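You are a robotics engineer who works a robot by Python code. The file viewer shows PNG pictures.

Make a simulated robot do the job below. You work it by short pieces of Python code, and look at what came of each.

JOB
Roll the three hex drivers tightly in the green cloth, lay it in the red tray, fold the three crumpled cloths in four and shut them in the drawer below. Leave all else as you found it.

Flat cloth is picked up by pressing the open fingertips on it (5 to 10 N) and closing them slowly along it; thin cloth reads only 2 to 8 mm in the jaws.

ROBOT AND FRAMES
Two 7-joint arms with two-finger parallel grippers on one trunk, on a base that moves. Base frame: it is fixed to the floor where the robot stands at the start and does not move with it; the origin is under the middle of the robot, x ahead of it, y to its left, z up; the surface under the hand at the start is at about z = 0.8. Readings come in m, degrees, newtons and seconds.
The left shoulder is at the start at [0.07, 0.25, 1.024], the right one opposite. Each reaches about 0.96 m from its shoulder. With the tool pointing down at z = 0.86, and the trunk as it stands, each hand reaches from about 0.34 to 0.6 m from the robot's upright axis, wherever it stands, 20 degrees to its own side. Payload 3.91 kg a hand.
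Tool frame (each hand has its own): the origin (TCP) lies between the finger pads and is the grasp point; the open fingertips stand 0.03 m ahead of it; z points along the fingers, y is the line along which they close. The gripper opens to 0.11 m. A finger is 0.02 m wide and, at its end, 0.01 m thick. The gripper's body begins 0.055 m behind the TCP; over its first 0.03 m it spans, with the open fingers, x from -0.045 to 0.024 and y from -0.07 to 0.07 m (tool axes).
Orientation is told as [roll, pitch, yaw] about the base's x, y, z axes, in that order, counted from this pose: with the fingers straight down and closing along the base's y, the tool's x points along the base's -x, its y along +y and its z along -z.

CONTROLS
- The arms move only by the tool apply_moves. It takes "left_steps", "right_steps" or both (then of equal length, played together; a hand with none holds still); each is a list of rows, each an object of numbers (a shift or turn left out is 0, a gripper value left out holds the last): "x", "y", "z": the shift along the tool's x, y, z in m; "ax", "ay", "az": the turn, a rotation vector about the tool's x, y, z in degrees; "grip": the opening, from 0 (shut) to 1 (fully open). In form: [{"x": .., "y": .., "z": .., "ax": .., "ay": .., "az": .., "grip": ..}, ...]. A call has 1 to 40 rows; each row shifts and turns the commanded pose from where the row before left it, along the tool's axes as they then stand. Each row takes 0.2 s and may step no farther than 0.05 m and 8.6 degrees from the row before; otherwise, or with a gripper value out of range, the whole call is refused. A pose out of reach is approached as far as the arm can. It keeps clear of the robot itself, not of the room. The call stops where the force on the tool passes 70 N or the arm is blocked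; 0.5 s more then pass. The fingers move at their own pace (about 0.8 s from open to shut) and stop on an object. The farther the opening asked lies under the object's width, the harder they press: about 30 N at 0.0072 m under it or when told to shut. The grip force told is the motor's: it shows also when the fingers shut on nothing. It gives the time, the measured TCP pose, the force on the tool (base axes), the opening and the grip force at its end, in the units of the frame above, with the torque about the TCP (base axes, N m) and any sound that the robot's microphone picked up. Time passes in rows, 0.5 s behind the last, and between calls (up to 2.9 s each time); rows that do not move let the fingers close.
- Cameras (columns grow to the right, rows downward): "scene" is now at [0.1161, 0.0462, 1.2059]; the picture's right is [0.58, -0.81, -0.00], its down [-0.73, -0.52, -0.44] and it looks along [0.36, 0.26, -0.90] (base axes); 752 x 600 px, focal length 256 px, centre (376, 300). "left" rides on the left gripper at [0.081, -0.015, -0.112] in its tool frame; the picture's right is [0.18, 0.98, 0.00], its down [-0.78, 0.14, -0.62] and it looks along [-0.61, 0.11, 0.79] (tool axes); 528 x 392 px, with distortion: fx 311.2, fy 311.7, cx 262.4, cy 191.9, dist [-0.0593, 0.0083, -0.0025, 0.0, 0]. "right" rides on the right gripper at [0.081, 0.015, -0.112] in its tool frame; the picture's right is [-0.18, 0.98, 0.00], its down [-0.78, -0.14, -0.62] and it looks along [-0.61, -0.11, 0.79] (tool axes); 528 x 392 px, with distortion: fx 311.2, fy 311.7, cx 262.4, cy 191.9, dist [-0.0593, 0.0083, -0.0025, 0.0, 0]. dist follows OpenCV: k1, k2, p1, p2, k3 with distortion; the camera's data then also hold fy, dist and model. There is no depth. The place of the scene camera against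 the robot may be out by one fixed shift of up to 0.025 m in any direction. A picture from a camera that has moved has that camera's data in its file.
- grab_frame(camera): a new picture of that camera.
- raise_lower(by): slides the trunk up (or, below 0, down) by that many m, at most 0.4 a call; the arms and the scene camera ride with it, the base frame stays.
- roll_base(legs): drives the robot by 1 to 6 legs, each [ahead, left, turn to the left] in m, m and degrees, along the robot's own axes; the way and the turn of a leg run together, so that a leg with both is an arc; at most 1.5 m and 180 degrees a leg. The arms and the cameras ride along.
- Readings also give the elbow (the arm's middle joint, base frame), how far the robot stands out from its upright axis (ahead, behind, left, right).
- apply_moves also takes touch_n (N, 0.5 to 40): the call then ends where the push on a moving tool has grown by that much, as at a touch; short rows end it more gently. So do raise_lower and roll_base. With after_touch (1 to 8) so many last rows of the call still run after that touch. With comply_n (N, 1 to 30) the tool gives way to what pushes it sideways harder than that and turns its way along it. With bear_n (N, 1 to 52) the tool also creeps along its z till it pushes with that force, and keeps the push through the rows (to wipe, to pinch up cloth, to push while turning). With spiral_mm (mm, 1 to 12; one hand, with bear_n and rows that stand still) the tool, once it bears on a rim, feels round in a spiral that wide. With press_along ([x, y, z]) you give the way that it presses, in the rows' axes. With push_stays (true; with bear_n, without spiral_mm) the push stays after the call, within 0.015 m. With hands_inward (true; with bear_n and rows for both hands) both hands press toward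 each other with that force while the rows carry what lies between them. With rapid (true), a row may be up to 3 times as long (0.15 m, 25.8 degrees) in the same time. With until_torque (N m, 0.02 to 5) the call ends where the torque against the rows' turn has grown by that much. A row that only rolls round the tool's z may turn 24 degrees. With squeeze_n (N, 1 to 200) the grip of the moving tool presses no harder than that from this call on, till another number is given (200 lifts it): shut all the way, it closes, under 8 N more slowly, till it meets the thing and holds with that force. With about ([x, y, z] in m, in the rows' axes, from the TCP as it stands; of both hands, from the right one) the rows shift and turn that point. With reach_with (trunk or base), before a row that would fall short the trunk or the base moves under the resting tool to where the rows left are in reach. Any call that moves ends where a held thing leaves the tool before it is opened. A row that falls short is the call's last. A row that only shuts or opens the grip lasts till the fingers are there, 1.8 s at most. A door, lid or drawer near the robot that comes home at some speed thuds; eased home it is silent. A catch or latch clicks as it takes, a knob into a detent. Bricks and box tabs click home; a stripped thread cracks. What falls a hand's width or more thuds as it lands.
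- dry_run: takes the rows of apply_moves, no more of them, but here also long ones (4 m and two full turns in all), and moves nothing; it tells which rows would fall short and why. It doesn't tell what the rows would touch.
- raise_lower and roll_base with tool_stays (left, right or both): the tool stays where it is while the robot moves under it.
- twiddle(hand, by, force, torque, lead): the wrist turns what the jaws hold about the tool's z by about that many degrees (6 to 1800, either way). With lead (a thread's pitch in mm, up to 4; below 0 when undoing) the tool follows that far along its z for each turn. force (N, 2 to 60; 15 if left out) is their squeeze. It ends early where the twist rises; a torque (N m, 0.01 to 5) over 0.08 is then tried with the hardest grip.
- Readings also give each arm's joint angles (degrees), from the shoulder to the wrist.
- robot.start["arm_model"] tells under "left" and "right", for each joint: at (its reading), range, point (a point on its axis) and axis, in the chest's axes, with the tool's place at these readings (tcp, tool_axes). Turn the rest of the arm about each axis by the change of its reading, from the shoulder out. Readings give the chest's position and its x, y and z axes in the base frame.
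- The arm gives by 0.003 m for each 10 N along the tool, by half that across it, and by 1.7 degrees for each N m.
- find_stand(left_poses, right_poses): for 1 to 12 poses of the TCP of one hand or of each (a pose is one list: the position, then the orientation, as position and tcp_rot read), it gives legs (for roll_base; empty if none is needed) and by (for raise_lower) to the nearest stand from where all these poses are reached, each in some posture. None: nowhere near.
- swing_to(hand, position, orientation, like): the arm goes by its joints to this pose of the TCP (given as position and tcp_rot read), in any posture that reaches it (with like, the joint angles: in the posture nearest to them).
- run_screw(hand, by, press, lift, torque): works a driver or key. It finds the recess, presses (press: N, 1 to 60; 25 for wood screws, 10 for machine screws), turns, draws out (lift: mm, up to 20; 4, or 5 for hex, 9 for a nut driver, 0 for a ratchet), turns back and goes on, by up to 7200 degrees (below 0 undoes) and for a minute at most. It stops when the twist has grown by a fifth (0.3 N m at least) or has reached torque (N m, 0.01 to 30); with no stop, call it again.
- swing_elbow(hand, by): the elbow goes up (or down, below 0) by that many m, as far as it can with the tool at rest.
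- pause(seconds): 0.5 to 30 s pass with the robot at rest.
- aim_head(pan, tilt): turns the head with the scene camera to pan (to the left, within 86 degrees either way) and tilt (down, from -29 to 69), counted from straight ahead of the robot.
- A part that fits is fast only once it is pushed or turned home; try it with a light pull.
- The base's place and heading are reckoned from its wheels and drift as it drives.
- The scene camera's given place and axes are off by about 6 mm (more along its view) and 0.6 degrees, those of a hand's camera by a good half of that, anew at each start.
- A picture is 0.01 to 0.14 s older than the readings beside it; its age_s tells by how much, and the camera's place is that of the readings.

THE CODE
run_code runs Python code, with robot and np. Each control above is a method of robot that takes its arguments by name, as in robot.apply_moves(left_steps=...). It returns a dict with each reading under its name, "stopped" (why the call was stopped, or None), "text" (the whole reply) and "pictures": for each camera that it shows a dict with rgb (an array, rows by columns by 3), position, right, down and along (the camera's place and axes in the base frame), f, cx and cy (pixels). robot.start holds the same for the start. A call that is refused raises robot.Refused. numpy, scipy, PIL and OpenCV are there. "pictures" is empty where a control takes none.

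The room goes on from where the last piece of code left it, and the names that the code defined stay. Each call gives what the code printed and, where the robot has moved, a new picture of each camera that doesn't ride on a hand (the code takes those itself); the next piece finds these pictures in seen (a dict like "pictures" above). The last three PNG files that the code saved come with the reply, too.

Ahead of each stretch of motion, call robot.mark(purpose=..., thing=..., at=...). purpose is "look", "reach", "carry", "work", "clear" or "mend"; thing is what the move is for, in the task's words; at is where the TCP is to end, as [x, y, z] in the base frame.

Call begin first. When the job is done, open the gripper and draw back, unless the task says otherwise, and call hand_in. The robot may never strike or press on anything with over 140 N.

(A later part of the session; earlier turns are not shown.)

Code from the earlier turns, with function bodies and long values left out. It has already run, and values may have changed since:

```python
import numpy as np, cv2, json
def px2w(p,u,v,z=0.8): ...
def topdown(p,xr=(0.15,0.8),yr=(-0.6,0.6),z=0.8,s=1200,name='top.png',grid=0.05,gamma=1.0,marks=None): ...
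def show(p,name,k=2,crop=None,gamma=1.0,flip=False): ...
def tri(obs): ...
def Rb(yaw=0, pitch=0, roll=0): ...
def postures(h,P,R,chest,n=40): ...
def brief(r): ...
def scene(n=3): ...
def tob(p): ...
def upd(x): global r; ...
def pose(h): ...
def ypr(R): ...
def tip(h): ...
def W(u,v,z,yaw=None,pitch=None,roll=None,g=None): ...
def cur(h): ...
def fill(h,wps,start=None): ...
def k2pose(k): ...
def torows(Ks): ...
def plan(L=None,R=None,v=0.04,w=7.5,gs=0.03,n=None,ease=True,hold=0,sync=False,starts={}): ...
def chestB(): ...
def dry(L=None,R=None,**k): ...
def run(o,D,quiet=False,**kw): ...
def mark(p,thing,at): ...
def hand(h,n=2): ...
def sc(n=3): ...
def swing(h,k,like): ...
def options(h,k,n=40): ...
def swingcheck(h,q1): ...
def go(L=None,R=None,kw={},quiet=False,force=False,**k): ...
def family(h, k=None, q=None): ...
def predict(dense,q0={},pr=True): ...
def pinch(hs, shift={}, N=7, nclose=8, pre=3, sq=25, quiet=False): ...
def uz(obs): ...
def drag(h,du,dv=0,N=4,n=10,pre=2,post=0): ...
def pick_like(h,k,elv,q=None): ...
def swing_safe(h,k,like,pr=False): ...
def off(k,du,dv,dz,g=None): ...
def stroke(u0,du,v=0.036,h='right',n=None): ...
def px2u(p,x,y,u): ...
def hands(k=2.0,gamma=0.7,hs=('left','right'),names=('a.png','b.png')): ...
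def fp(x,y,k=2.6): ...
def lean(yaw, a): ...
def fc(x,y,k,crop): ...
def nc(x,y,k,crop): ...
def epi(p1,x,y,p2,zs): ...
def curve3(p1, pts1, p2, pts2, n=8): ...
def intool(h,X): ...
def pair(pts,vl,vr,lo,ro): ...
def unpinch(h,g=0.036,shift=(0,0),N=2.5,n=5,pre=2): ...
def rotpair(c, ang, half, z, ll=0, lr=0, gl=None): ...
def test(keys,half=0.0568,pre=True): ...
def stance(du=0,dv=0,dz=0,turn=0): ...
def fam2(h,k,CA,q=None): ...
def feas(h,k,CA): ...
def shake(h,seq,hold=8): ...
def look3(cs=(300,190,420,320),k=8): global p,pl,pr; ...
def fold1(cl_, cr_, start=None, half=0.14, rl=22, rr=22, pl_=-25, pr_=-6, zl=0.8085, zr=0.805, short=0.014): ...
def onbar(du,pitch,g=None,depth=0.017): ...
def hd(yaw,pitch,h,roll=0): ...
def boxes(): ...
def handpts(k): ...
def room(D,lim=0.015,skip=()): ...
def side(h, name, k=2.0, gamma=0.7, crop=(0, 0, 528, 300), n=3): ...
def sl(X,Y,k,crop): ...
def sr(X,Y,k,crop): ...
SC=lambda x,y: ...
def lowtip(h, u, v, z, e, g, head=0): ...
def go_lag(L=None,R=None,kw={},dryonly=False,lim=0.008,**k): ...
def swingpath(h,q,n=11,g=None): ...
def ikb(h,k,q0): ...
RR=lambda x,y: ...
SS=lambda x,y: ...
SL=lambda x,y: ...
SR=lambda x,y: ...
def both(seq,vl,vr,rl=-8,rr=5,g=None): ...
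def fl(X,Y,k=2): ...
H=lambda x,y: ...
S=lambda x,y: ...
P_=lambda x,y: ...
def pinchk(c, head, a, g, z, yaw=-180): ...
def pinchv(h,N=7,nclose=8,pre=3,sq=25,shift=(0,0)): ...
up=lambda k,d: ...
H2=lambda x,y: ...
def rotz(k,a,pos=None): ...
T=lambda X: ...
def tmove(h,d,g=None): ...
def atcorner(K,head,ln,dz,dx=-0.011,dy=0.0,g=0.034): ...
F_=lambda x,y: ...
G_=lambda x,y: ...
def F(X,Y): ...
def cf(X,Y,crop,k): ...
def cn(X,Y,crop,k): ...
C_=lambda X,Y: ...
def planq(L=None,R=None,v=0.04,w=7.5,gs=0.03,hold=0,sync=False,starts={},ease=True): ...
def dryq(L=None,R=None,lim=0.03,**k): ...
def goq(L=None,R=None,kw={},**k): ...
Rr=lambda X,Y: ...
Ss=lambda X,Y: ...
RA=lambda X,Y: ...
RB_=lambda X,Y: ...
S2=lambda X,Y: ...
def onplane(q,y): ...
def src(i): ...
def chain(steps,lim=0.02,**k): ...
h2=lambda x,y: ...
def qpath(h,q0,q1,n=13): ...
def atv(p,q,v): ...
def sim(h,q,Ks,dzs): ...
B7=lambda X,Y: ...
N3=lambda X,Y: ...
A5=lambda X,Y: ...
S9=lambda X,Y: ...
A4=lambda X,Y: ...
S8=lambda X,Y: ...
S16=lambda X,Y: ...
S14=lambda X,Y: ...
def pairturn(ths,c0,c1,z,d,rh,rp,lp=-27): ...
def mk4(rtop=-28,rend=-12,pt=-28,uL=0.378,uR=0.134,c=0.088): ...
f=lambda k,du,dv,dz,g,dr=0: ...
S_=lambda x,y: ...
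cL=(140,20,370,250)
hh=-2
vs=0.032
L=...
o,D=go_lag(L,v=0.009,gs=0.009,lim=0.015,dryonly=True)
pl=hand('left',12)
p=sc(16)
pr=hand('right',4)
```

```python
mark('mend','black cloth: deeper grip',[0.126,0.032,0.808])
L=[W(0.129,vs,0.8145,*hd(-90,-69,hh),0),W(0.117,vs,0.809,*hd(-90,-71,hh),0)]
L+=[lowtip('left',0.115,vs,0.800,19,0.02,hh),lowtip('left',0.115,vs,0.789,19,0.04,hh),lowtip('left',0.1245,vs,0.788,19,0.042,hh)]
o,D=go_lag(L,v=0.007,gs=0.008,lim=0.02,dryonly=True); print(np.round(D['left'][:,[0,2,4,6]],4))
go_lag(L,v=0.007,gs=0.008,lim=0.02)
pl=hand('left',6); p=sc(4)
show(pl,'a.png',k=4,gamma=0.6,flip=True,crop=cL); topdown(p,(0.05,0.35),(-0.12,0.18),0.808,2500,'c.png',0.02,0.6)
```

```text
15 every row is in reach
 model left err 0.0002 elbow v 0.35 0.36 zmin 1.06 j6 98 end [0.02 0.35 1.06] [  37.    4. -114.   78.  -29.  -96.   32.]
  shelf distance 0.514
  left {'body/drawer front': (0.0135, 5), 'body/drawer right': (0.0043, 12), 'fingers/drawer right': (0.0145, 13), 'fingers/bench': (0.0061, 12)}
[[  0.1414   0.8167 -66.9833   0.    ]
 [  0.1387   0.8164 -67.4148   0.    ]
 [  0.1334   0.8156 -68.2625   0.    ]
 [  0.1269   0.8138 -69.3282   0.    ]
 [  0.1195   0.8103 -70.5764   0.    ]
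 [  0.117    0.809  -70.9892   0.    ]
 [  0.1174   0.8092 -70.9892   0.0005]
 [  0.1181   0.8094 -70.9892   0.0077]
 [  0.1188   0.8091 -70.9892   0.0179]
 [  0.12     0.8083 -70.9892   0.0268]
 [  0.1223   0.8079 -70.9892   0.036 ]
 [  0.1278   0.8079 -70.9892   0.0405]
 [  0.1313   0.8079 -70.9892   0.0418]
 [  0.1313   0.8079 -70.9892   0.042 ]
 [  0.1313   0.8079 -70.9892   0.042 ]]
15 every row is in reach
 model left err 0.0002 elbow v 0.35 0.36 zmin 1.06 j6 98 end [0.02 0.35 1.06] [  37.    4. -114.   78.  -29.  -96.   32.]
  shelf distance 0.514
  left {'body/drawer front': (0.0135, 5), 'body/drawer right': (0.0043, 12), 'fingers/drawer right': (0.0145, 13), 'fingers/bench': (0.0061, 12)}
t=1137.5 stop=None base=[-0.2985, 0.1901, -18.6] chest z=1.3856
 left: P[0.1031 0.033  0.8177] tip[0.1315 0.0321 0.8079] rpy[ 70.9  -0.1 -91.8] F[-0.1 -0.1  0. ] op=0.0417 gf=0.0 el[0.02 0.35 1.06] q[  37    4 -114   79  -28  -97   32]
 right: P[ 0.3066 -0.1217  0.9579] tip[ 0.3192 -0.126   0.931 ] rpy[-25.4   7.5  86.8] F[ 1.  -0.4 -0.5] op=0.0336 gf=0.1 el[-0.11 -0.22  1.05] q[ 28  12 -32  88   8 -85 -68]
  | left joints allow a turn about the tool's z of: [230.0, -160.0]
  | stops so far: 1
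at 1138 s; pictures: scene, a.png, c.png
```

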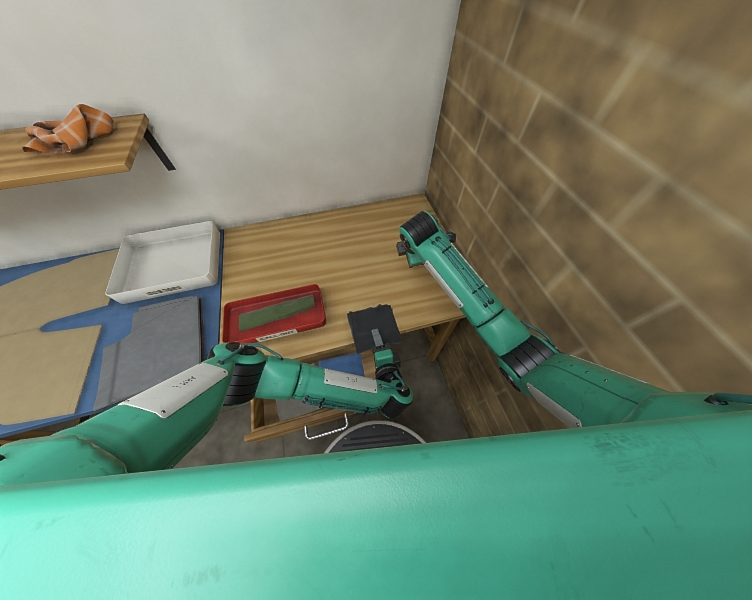

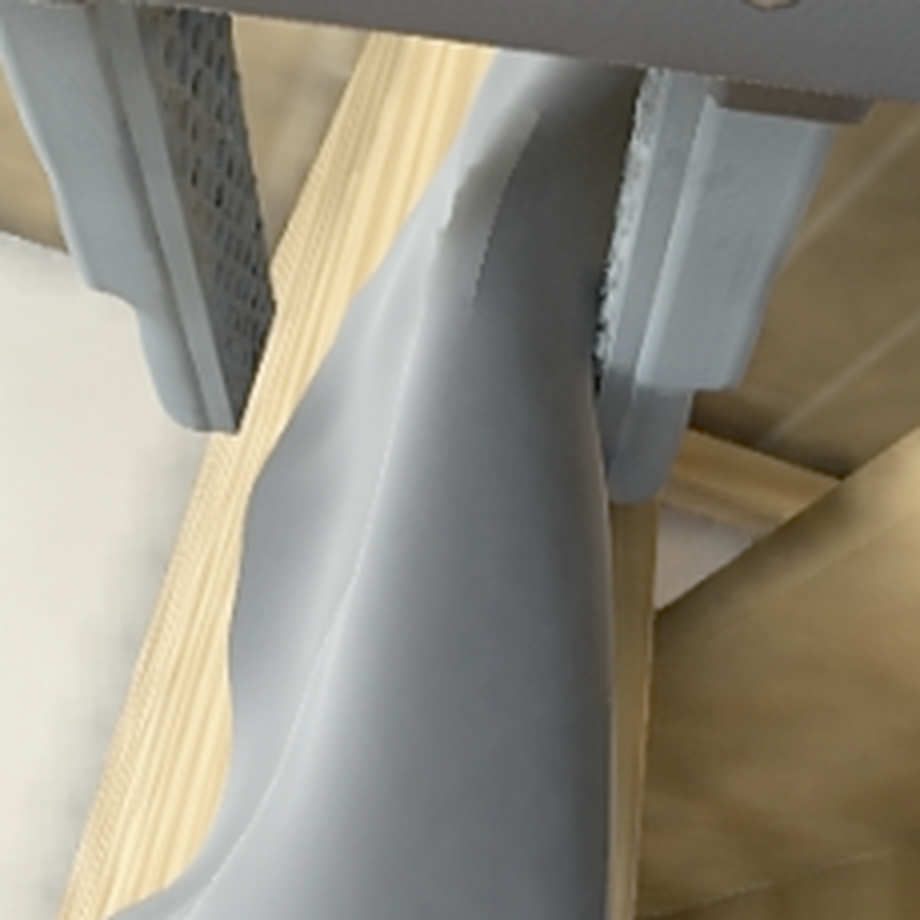

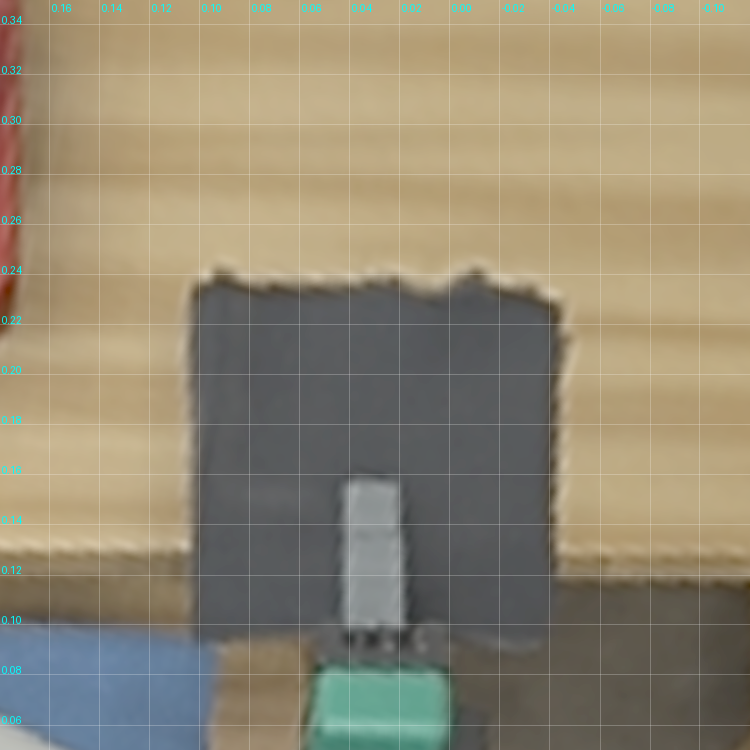

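```python
L=[lowtip('left',0.1248,vs,0.799,18,0.028,hh),lowtip('left',0.125,vs,0.806,17,0.014,hh),lowtip('left',0.125,vs,0.809,17,0.0,hh)]
o,D=go_lag(L,v=0.007,gs=0.009,lim=0.02,dryonly=True); print([round(r['grip']*0.11,4) for r in o['left_steps']])
go_lag(L,v=0.007,gs=0.009,lim=0.02,kw=dict(squeeze_n=200))
pl=hand('left',6); p=sc(4)
show(pl,'a.png',k=4,gamma=0.6,flip=True,crop=cL); topdown(p,(0.05,0.35),(-0.12,0.18),0.808,2500,'c.png',0.02,0.6)
```

```text
10 every row is in reach
 model left err 0.0 elbow v 0.34 0.35 zmin 1.06 j6 98 end [0.02 0.34 1.06] [  37.    4. -115.   77.  -30.  -98.   32.]
  shelf distance 0.53
  left {'body/drawer front': (0.01, 7), 'body/drawer right': (0.0019, 7), 'fingers/drawer right': (0.0145, 0), 'fingers/bench': (0.0061, 0)}
[0.042, 0.0389, 0.0327, 0.0249, 0.0171, 0.0093, 0.0031, 0.0, 0.0]
10 every row is in reach
 model left err 0.0 elbow v 0.34 0.35 zmin 1.06 j6 98 end [0.02 0.34 1.06] [  37.    4. -115.   77.  -30.  -98.   32.]
  shelf distance 0.53
  left {'body/drawer front': (0.01, 7), 'body/drawer right': (0.0019, 7), 'fingers/drawer right': (0.0145, 0), 'fingers/bench': (0.0061, 0)}
t=1139.7 stop=None base=[-0.2985, 0.1901, -18.6] chest z=1.3856
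 left: P[0.0968 0.0328 0.818 ] tip[0.1254 0.0319 0.8091] rpy[ 72.8  -0.  -91.9] F[ 0.3 -0.6  0.5] op=0.0105 gf=27.1 el[0.02 0.34 1.06] q[  36    4 -114   78  -30  -98   32]
 right: P[ 0.3066 -0.1217  0.9577] tip[ 0.3192 -0.126   0.9308] rpy[-25.3   7.5  86.8] F[ 1.1 -0.4 -0.5] op=0.0336 gf=0.1 el[-0.11 -0.22  1.05] q[ 28  12 -32  88   8 -85 -68]
  | left joints allow a turn about the tool's z of: [230.0, -160.0]
  | stops so far: 1
at 1140 s; pictures: scene, a.png, c.png
```

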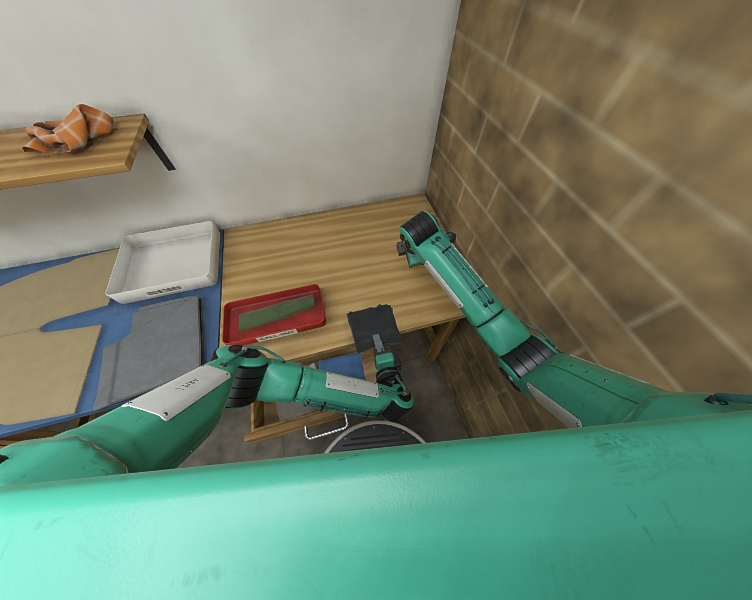

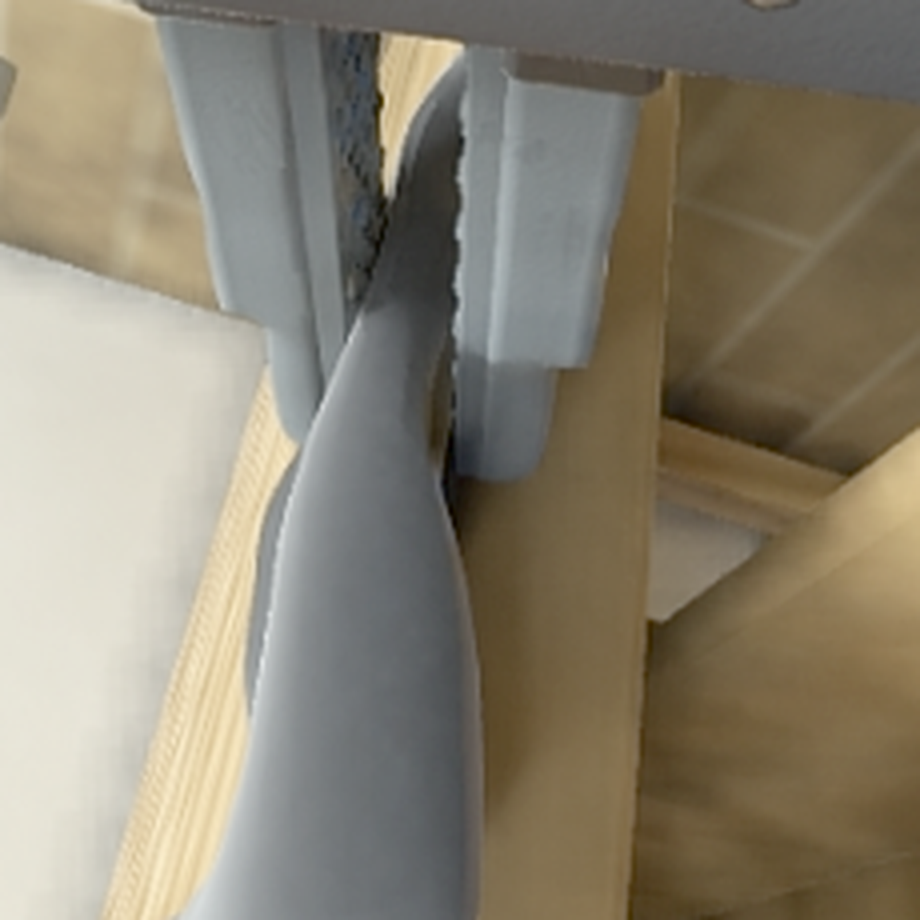

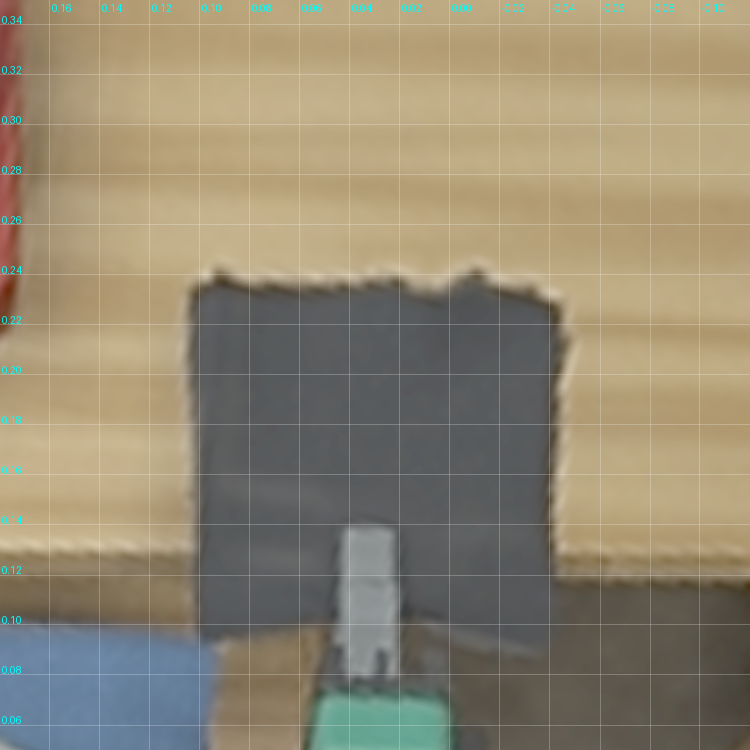

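```python
H=lambda u,v,z,dip,h,g=None: W(u,v,z,*hd(-90,-(90-dip),h),g)
A=[H(0.130,0.033,0.845,28,-2,0),H(0.145,0.038,0.895,35,-4,0),H(0.150,0.055,0.935,38,-12,0)]
A2=[H(0.10,0.105,0.945,38,-35,0),H(0.046,0.14,0.935,38,-58,0)]
B=[H(0.044,0.142,0.885,38,-66,0),H(0.051,0.134,0.852,39,-82,0),H(0.053,0.128,0.83,40,-90,0)]
C=[H(0.053,0.135,0.808,41,-90),H(0.054,0.162,0.779,46,-90),H(0.055,0.194,0.747,53,-90),H(0.056,0.221,0.723,59,-90)]
Cw=[H(0.056,0.222,0.726,59,-90,0.018),H(0.056,0.234,0.731,59,-90,0.024),H(0.056,0.254,0.738,60,-90,0.027),H(0.054,0.262,0.78,66,-88,0.03),H(0.04,0.26,0.845,70,-70,0.03)]
chain([('lift',A,None),('over',A2,None),('down',B,None),('lay',C,None),('rel',Cw,None)],lim=0.03,v=0.016)
o,D=planq(A+A2+B+C,None,v=0.025); print(robot.dry_run(**o)['text'])
topdown(p,(-0.06,0.2),(0.03,0.46),0.70,2400,'c.png',0.02,0.8)
```

```text
== lift 11
 model left err 0.0001 elbow v 0.34 0.44 zmin 1.06 j6 98 end [0.1  0.44 1.14] [  50.   19. -104.  112.   -7.  -92.   12.]
  shelf distance 0.423
  left {'body/drawer front': (0.0107, 0), 'body/drawer right': (0.0024, 0), 'fingers/bench': (0.0079, 0)}
== over 11
 model left err 0.0002 elbow v 0.44 0.59 zmin 1.14 j6 92 end [0.09 0.59 1.23] [  61.   44. -126.  129.  -26.  -51.    0.]
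  shelf distance 0.409
  left {}
== down 9
 model left err 0.0002 elbow v 0.57 0.59 zmin 1.22 j6 51 end [0.1  0.57 1.22] [  60.   40. -126.  106.  -44.  -10.    3.]
  shelf distance 0.41
  left {}
== lay 10
 model left err 0.0002 elbow v 0.51 0.57 zmin 1.21 j6 15 end [0.13 0.51 1.23] [  66.   31. -146.   96.  -31.  -15.    2.]
  shelf distance 0.378
  left {'cam/bench': (0.0111, 10), 'fingers/drawer floor': (0.0284, 10)}
== rel 12
 model left err 0.0002 elbow v 0.51 0.59 zmin 1.23 j6 38 end [0.12 0.59 1.3 ] [  76.   44. -142.  123.   14.  -38.  -29.]
  shelf distance 0.378
  left {'cam/bench': (0.0111, 0), 'fingers/drawer floor': (0.0267, 1)}
every row is in reach
at 1140 s; pictures: scene, c.png
```

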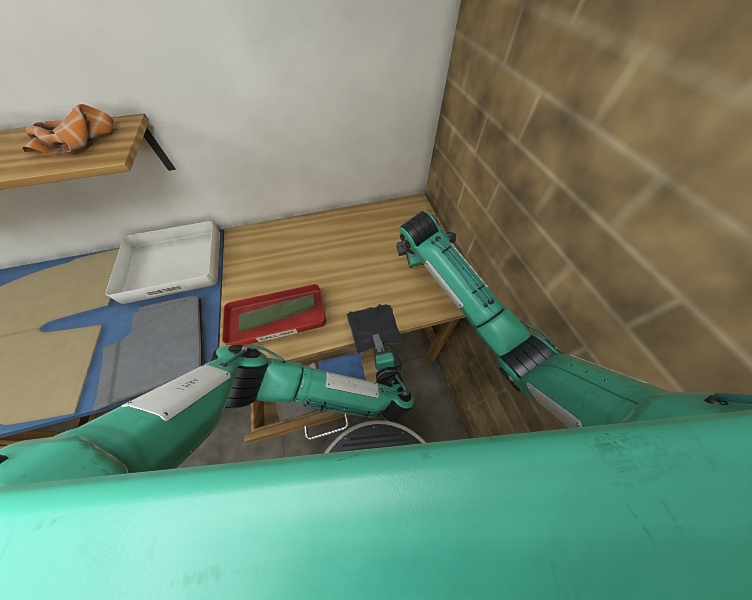

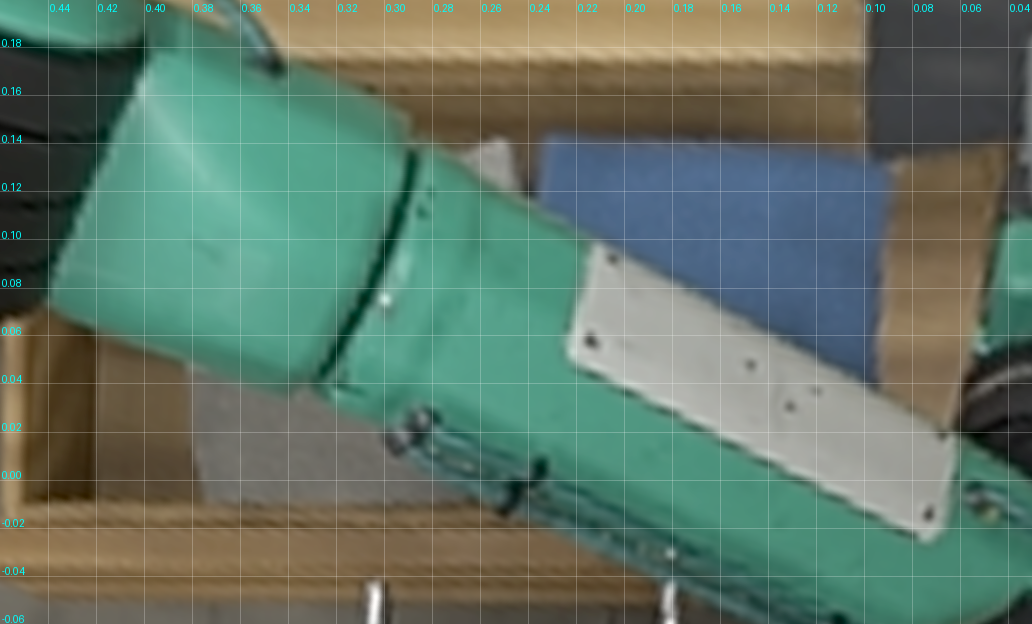

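```python
mark('carry','black cloth',[0.056,0.221,0.723])
goq(A,None,v=0.011,w=4,hold=2)
pl=hand('left',4); pr=hand('right',4); p=sc(8)
show(pl,'a.png',k=2,gamma=0.6,flip=True); show(pr,'b.png',k=2,gamma=0.6,flip=True); show(p,'c.png',k=8,gamma=0.55,crop=(320,250,440,370))
```

```text
t=1143.2 stop=None base=[-0.2985, 0.1901, -18.6] chest z=1.3868
 left: P[0.1259 0.0594 0.9539] tip[0.1491 0.0544 0.9355] rpy[  52.1   -0.1 -102. ] F[ 0.2 -0.2 -0.2] op=0.0108 gf=27.6 el[0.1  0.44 1.14] q[  50   19 -104  112   -7  -93   12]
 right: P[ 0.3067 -0.1214  0.9577] tip[ 0.3193 -0.1257  0.9308] rpy[-25.3   7.5  86.8] F[ 1.1 -0.4 -0.5] op=0.0336 gf=0.0 el[-0.12 -0.22  1.05] q[ 28  12 -32  88   8 -85 -68]
  | left joints allow a turn about the tool's z of: [230.0, -230.0]
  | stops so far: 1
at 1145 s; pictures: scene, a.png, b.png, c.png
```

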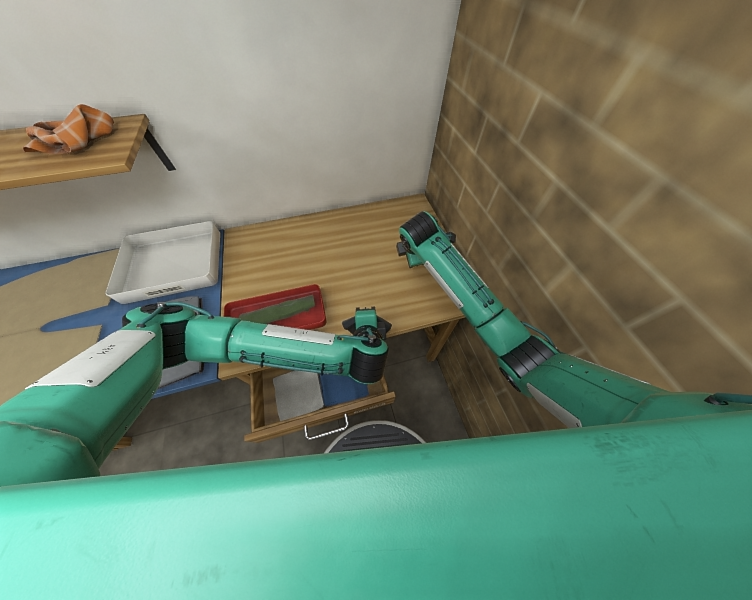

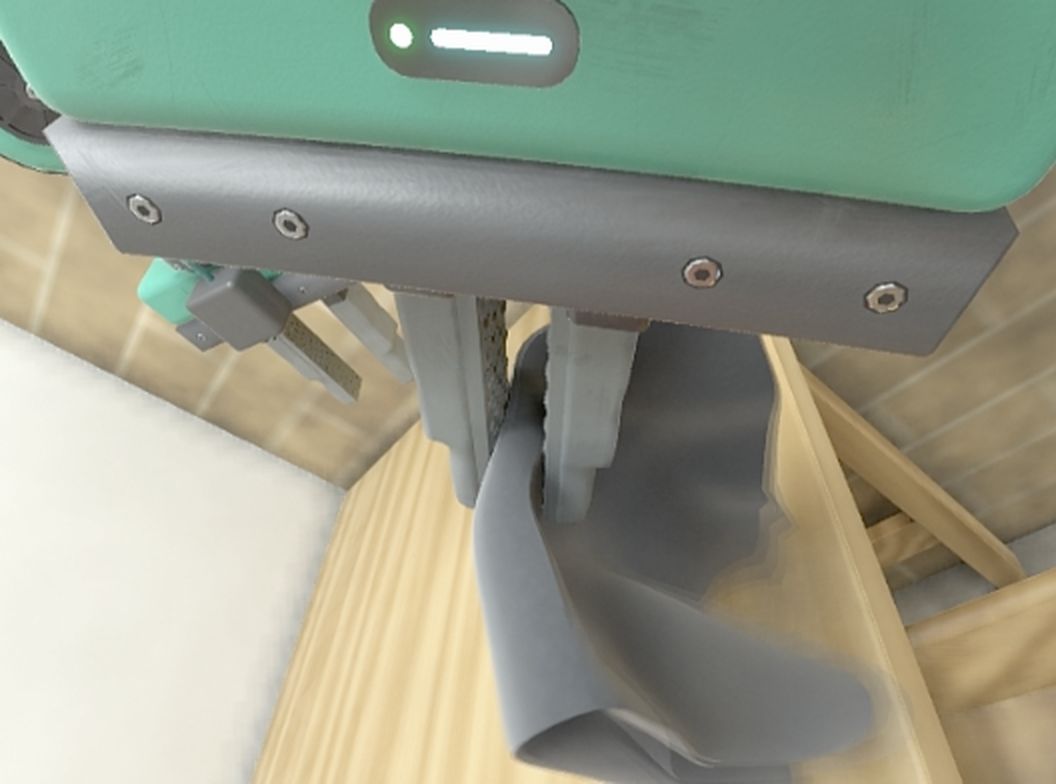

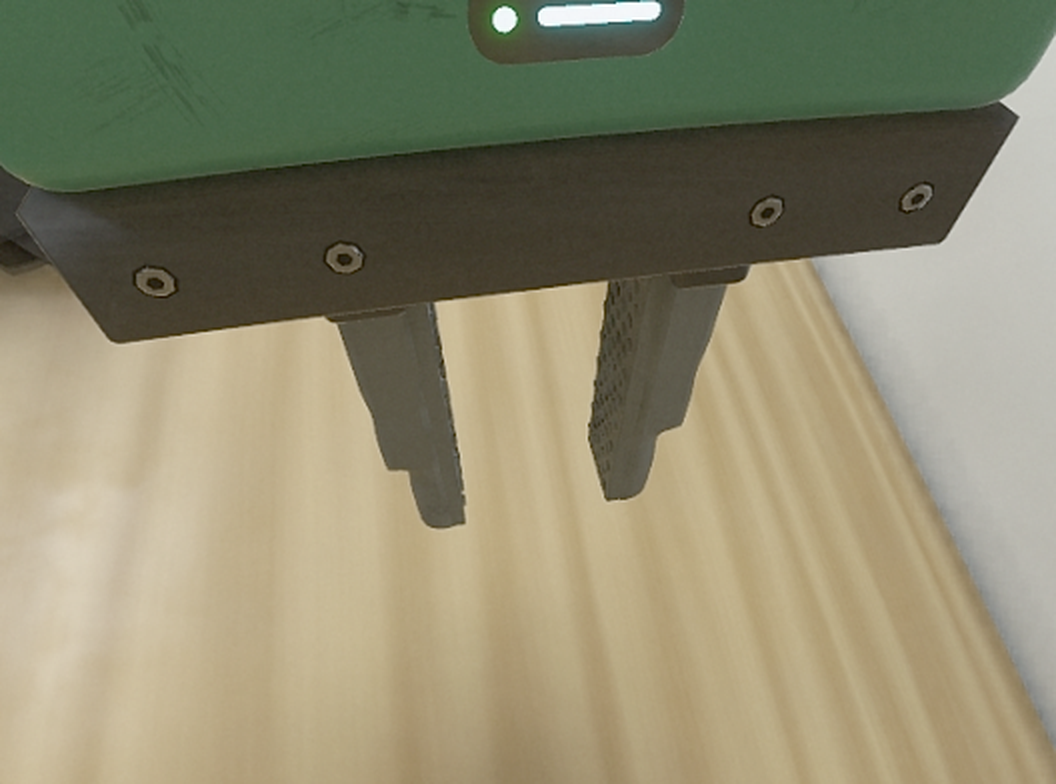

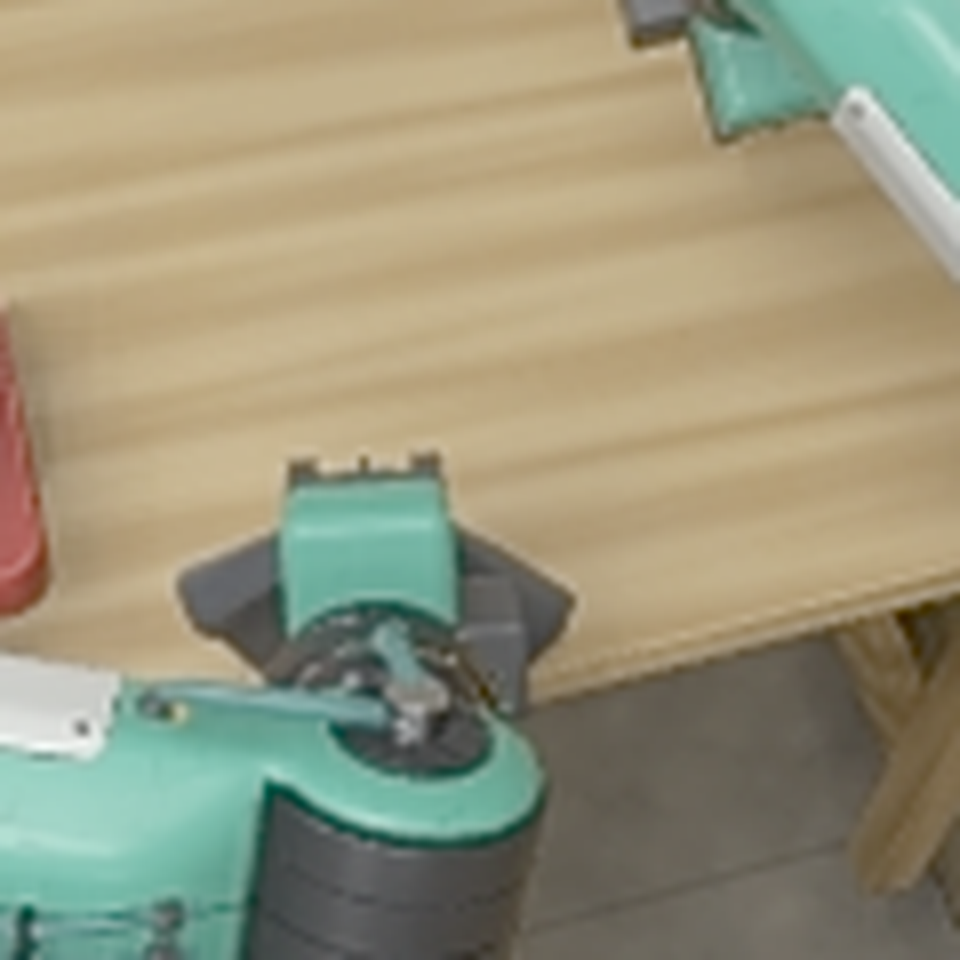

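```python
pl=hand('left',1); p=sc(8); pr=hand('right',2)
show(pl,'a.png',k=2,gamma=0.6,flip=True); show(p,'c.png',k=8,gamma=0.55,crop=(320,270,440,390)); show(pr,'b.png',k=2,gamma=0.6,flip=True)
```

```text
at 1145 s; pictures: a.png, c.png, b.png
```

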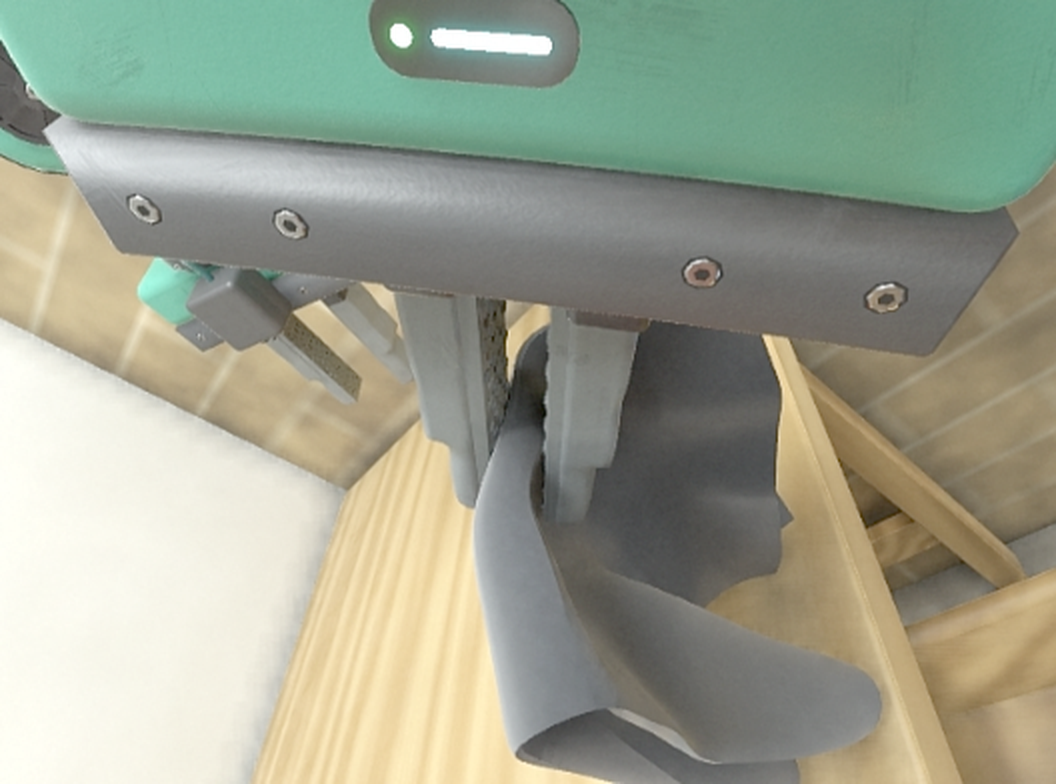

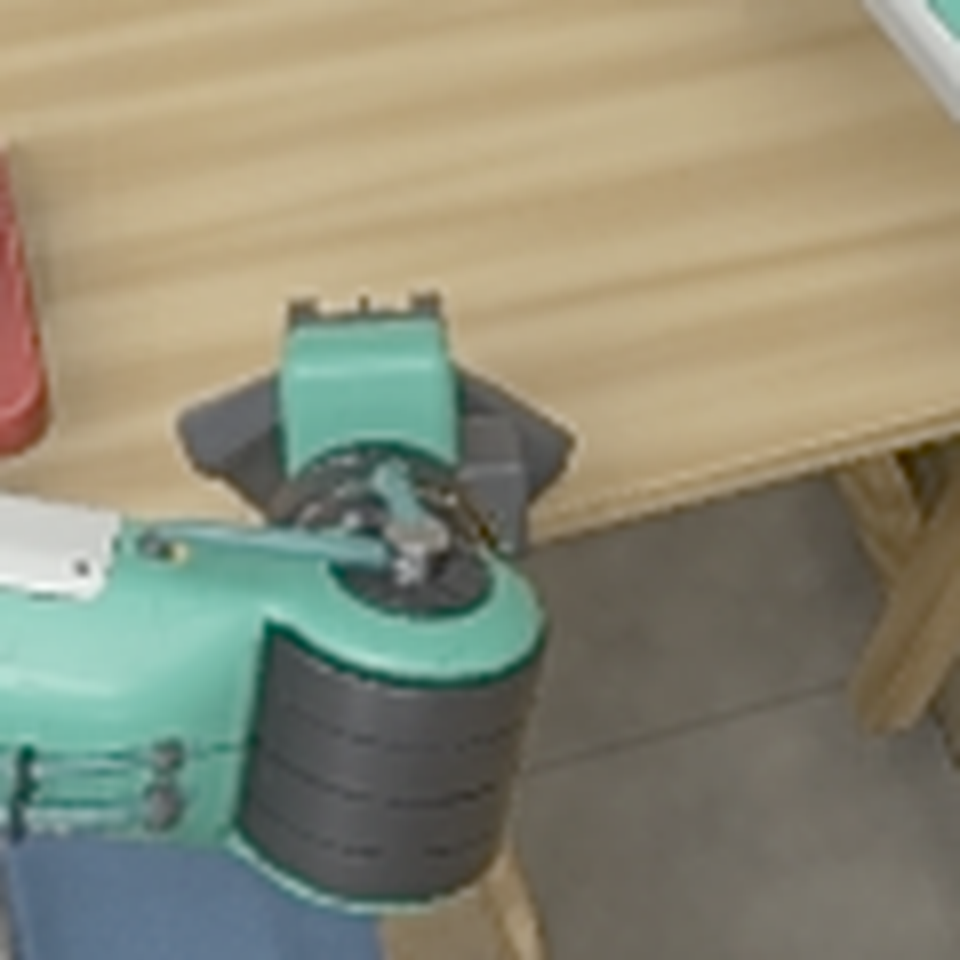

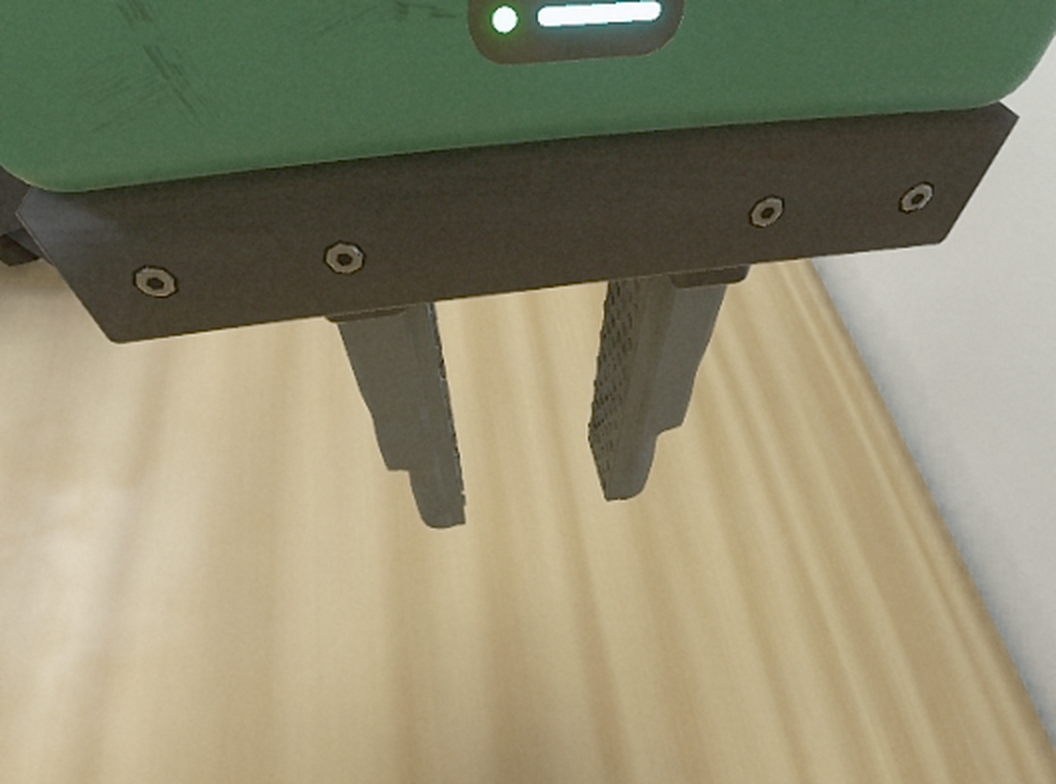

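```python
print(pl['position'].round(3))
S_=lambda x,y: cn(x,y,(320,270),8)
print('spine left end',tri([(pl,*F(520,755)),(p,*S_(180,425))]))
for q in [(880,705),(830,655),(710,608),(775,572),(793,520),(780,400),(765,340),(700,762),(800,770)]:
    print(q,[px2w(pl,*F(*q),z).round(3).tolist() for z in (0.82,0.84,0.87)])
for q in [(180,425),(205,475),(240,482),(278,525),(575,440),(545,490)]: print('scene',q,[px2w(p,*S_(*q),z).round(3).tolist() for z in (0.83,0.87,0.92)])
```

```text
[0.047 0.159 1.011]
spine left end (array([0.13611741, 0.12427474, 0.94335374]), [array([ 0. , -0.1]), array([-0.,  0.])])
(880, 705) [[0.128, 0.085, 0.82], [0.119, 0.093, 0.84], [0.106, 0.104, 0.87]]
(830, 655) [[0.138, 0.066, 0.82], [0.129, 0.076, 0.84], [0.114, 0.091, 0.87]]
(710, 608) [[0.18, 0.033, 0.82], [0.166, 0.046, 0.84], [0.145, 0.066, 0.87]]
(775, 572) [[0.149, 0.031, 0.82], [0.139, 0.044, 0.84], [0.123, 0.064, 0.87]]
(793, 520) [[0.137, 0.014, 0.82], [0.127, 0.029, 0.84], [0.113, 0.052, 0.87]]
(780, 400) [[0.126, -0.044, 0.82], [0.118, -0.022, 0.84], [0.105, 0.009, 0.87]]
(765, 340) [[0.123, -0.083, 0.82], [0.115, -0.058, 0.84], [0.103, -0.02, 0.87]]
(700, 762) [[0.195, 0.085, 0.82], [0.179, 0.093, 0.84], [0.156, 0.105, 0.87]]
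(800, 770) [[0.158, 0.096, 0.82], [0.146, 0.102, 0.84], [0.129, 0.112, 0.87]]
scene (180, 425) [[0.195, 0.125, 0.83], [0.174, 0.124, 0.87], [0.148, 0.124, 0.92]]
scene (205, 475) [[0.171, 0.12, 0.83], [0.152, 0.12, 0.87], [0.128, 0.12, 0.92]]
scene (240, 482) [[0.165, 0.107, 0.83], [0.146, 0.108, 0.87], [0.122, 0.109, 0.92]]
scene (278, 525) [[0.143, 0.097, 0.83], [0.125, 0.099, 0.87], [0.103, 0.101, 0.92]]
scene (575, 440) [[0.147, -0.023, 0.83], [0.128, -0.015, 0.87], [0.106, -0.004, 0.92]]
scene (545, 490) [[0.129, -0.005, 0.83], [0.112, 0.002, 0.87], [0.091, 0.011, 0.92]]
at 1145 s; pictures: none, as the robot has not moved
```

```python
A2=[H(0.10,0.105,0.945,38,-35,0),H(0.048,0.14,0.935,38,-58,0)]
B=[H(0.047,0.143,0.885,39,-68,0),H(0.052,0.138,0.850,44,-86,0),H(0.053,0.126,0.836,64,-90,0),H(0.053,0.114,0.834,87,-90,0)]
C=[H(0.053,0.119,0.822,86,-90),H(0.054,0.138,0.804,82,-90),H(0.054,0.165,0.777,76,-90),H(0.055,0.196,0.745,69,-90),H(0.056,0.222,0.722,63,-90)]
chain([('over',A2+B,None),('lay',C,None),('rel',Cw,None)],lim=0.03,v=0.014,w=4.5)
o,D=dryq(A2+B,None,v=0.014,w=4.5,lim=0.03)
goq(A2+B,None,v=0.014,w=4.5,hold=3)
pl=hand('left',1); p=sc(4)
show(pl,'a.png',k=2,gamma=0.6); show(p,'c.png',k=8,gamma=0.6,crop=(280,310,400,430))
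```

```text
== over 30
 model left err 0.0002 elbow v 0.31 0.6 zmin 1.14 j6 92 end [0.18 0.31 1.35] [  87.    2. -146.  107.   59.  -37.  -48.]
  shelf distance 0.35
  left {}
== lay 14
 model left err 0.0001 elbow v 0.31 0.54 zmin 1.21 j6 37 end [0.11 0.54 1.21] [  61.   35. -136.   97.    9.  -16.  -45.]
  shelf distance 0.353
  left {'cam/bench': (0.0165, 14), 'fingers/drawer floor': (0.0279, 14)}
== rel 13
 model left err 0.0002 elbow v 0.54 0.6 zmin 1.21 j6 39 end [0.11 0.6  1.29] [  72.   46. -137.  123.   17.  -39.  -34.]
  shelf distance 0.393
  left {'cam/bench': (0.0143, 1), 'fingers/drawer floor': (0.0268, 1)}
30 rows: every row is in reach
 model left err 0.0002 elbow v 0.31 0.6 zmin 1.14 j6 92 end [0.18 0.31 1.35] [  87.    2. -146.  107.   59.  -37.  -48.]
  shelf distance 0.35
  left {}
t=1151.3 stop=None base=[-0.2985, 0.1901, -18.6] chest z=1.3853
 left: P[0.0536 0.1158 0.8636] tip[0.0536 0.1142 0.8336] rpy[  3.1   0.  179.7] F[ 0.2 -0.3 -0.2] op=0.0105 gf=26.2 el[0.18 0.31 1.35] q[  87    3 -146  107   58  -37  -47]
 right: P[ 0.3069 -0.1218  0.958 ] tip[ 0.3196 -0.126   0.9311] rpy[-25.4   7.5  86.8] F[ 0.9 -0.5 -0.1] op=0.0336 gf=0.0 el[-0.11 -0.22  1.05] q[ 28  12 -32  88   8 -85 -68]
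  | left joints allow a turn about the tool's z of: [120.0, -320.0]
  | stops so far: 1
at 1152 s; pictures: scene, a.png, c.png
```

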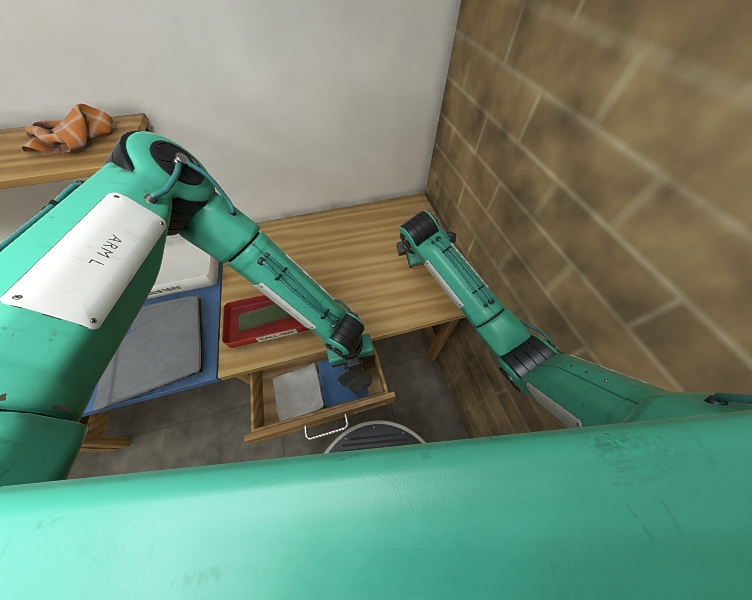

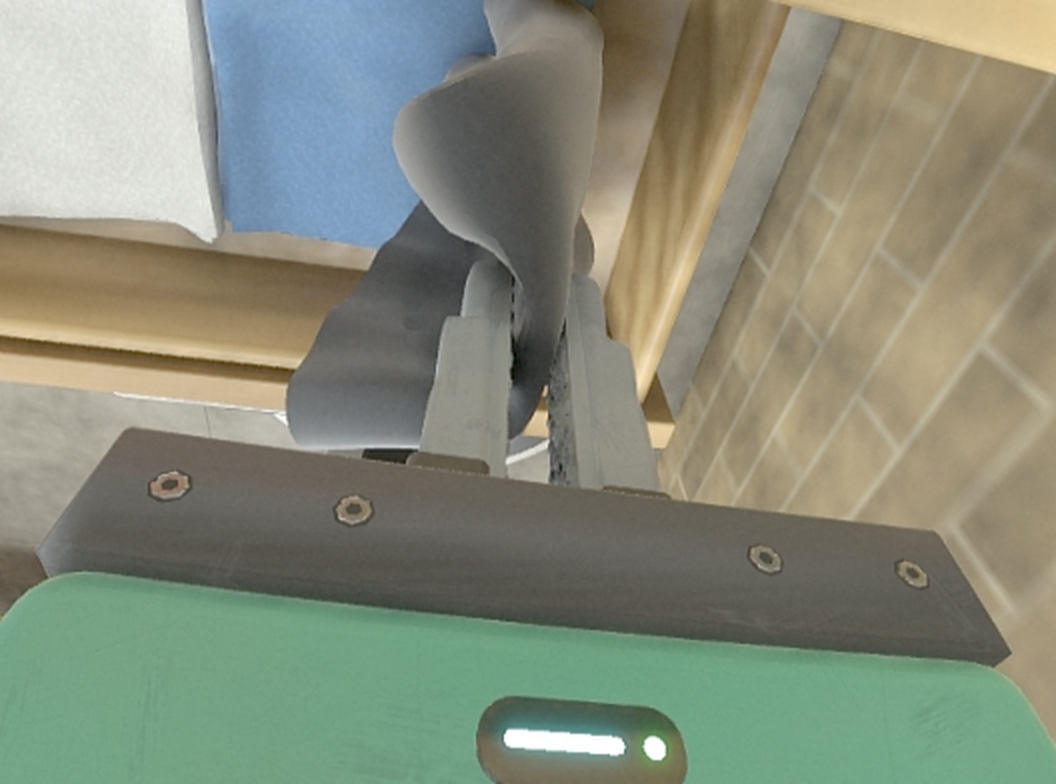

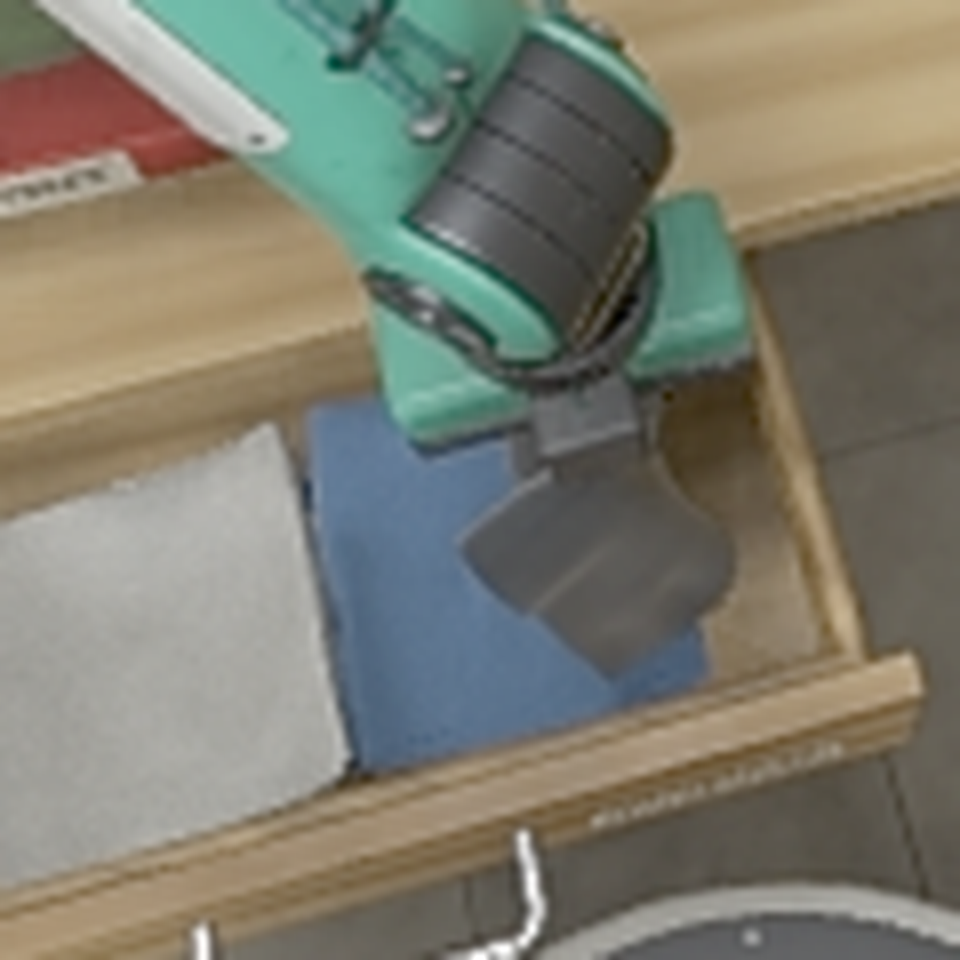

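```python
pl=hand('left',1); p=sc(12)
show(pl,'a.png',k=4,gamma=0.55,crop=(120,0,360,250)); show(p,'c.png',k=18,gamma=0.5,crop=(328,352,382,406))
S_=lambda x,y: cn(x,y,(280,310),8)
print('spine near end',tri([(pl,*h2(292,435)),(p,*S_(460,550))]))
print('bottom near corner',[px2w(p,*S_(615,680),z).round(3) for z in (0.71,0.72,0.74)],[px2w(pl,*h2(420,203),z).round(3) for z in (0.71,0.72,0.74)])
print('flare',[px2w(pl,*h2(395,135),z).round(3) for z in (0.72,0.76,0.8,0.85)])
```

```text
spine near end (array([0.02100929, 0.17045055, 0.85939642]), [array([-2. , -0.3]), array([ 0.4, -0. ])])
bottom near corner [array([-0.002,  0.133,  0.71 ]), array([-0.004,  0.133,  0.72 ]), array([-0.008,  0.133,  0.74 ])] [array([0.023, 0.15 , 0.71 ]), array([0.027, 0.149, 0.72 ]), array([0.035, 0.148, 0.74 ])]
flare [array([0.054, 0.161, 0.72 ]), array([0.066, 0.157, 0.76 ]), array([0.079, 0.153, 0.8  ]), array([0.095, 0.149, 0.85 ])]
at 1152 s; pictures: a.png, c.png
```

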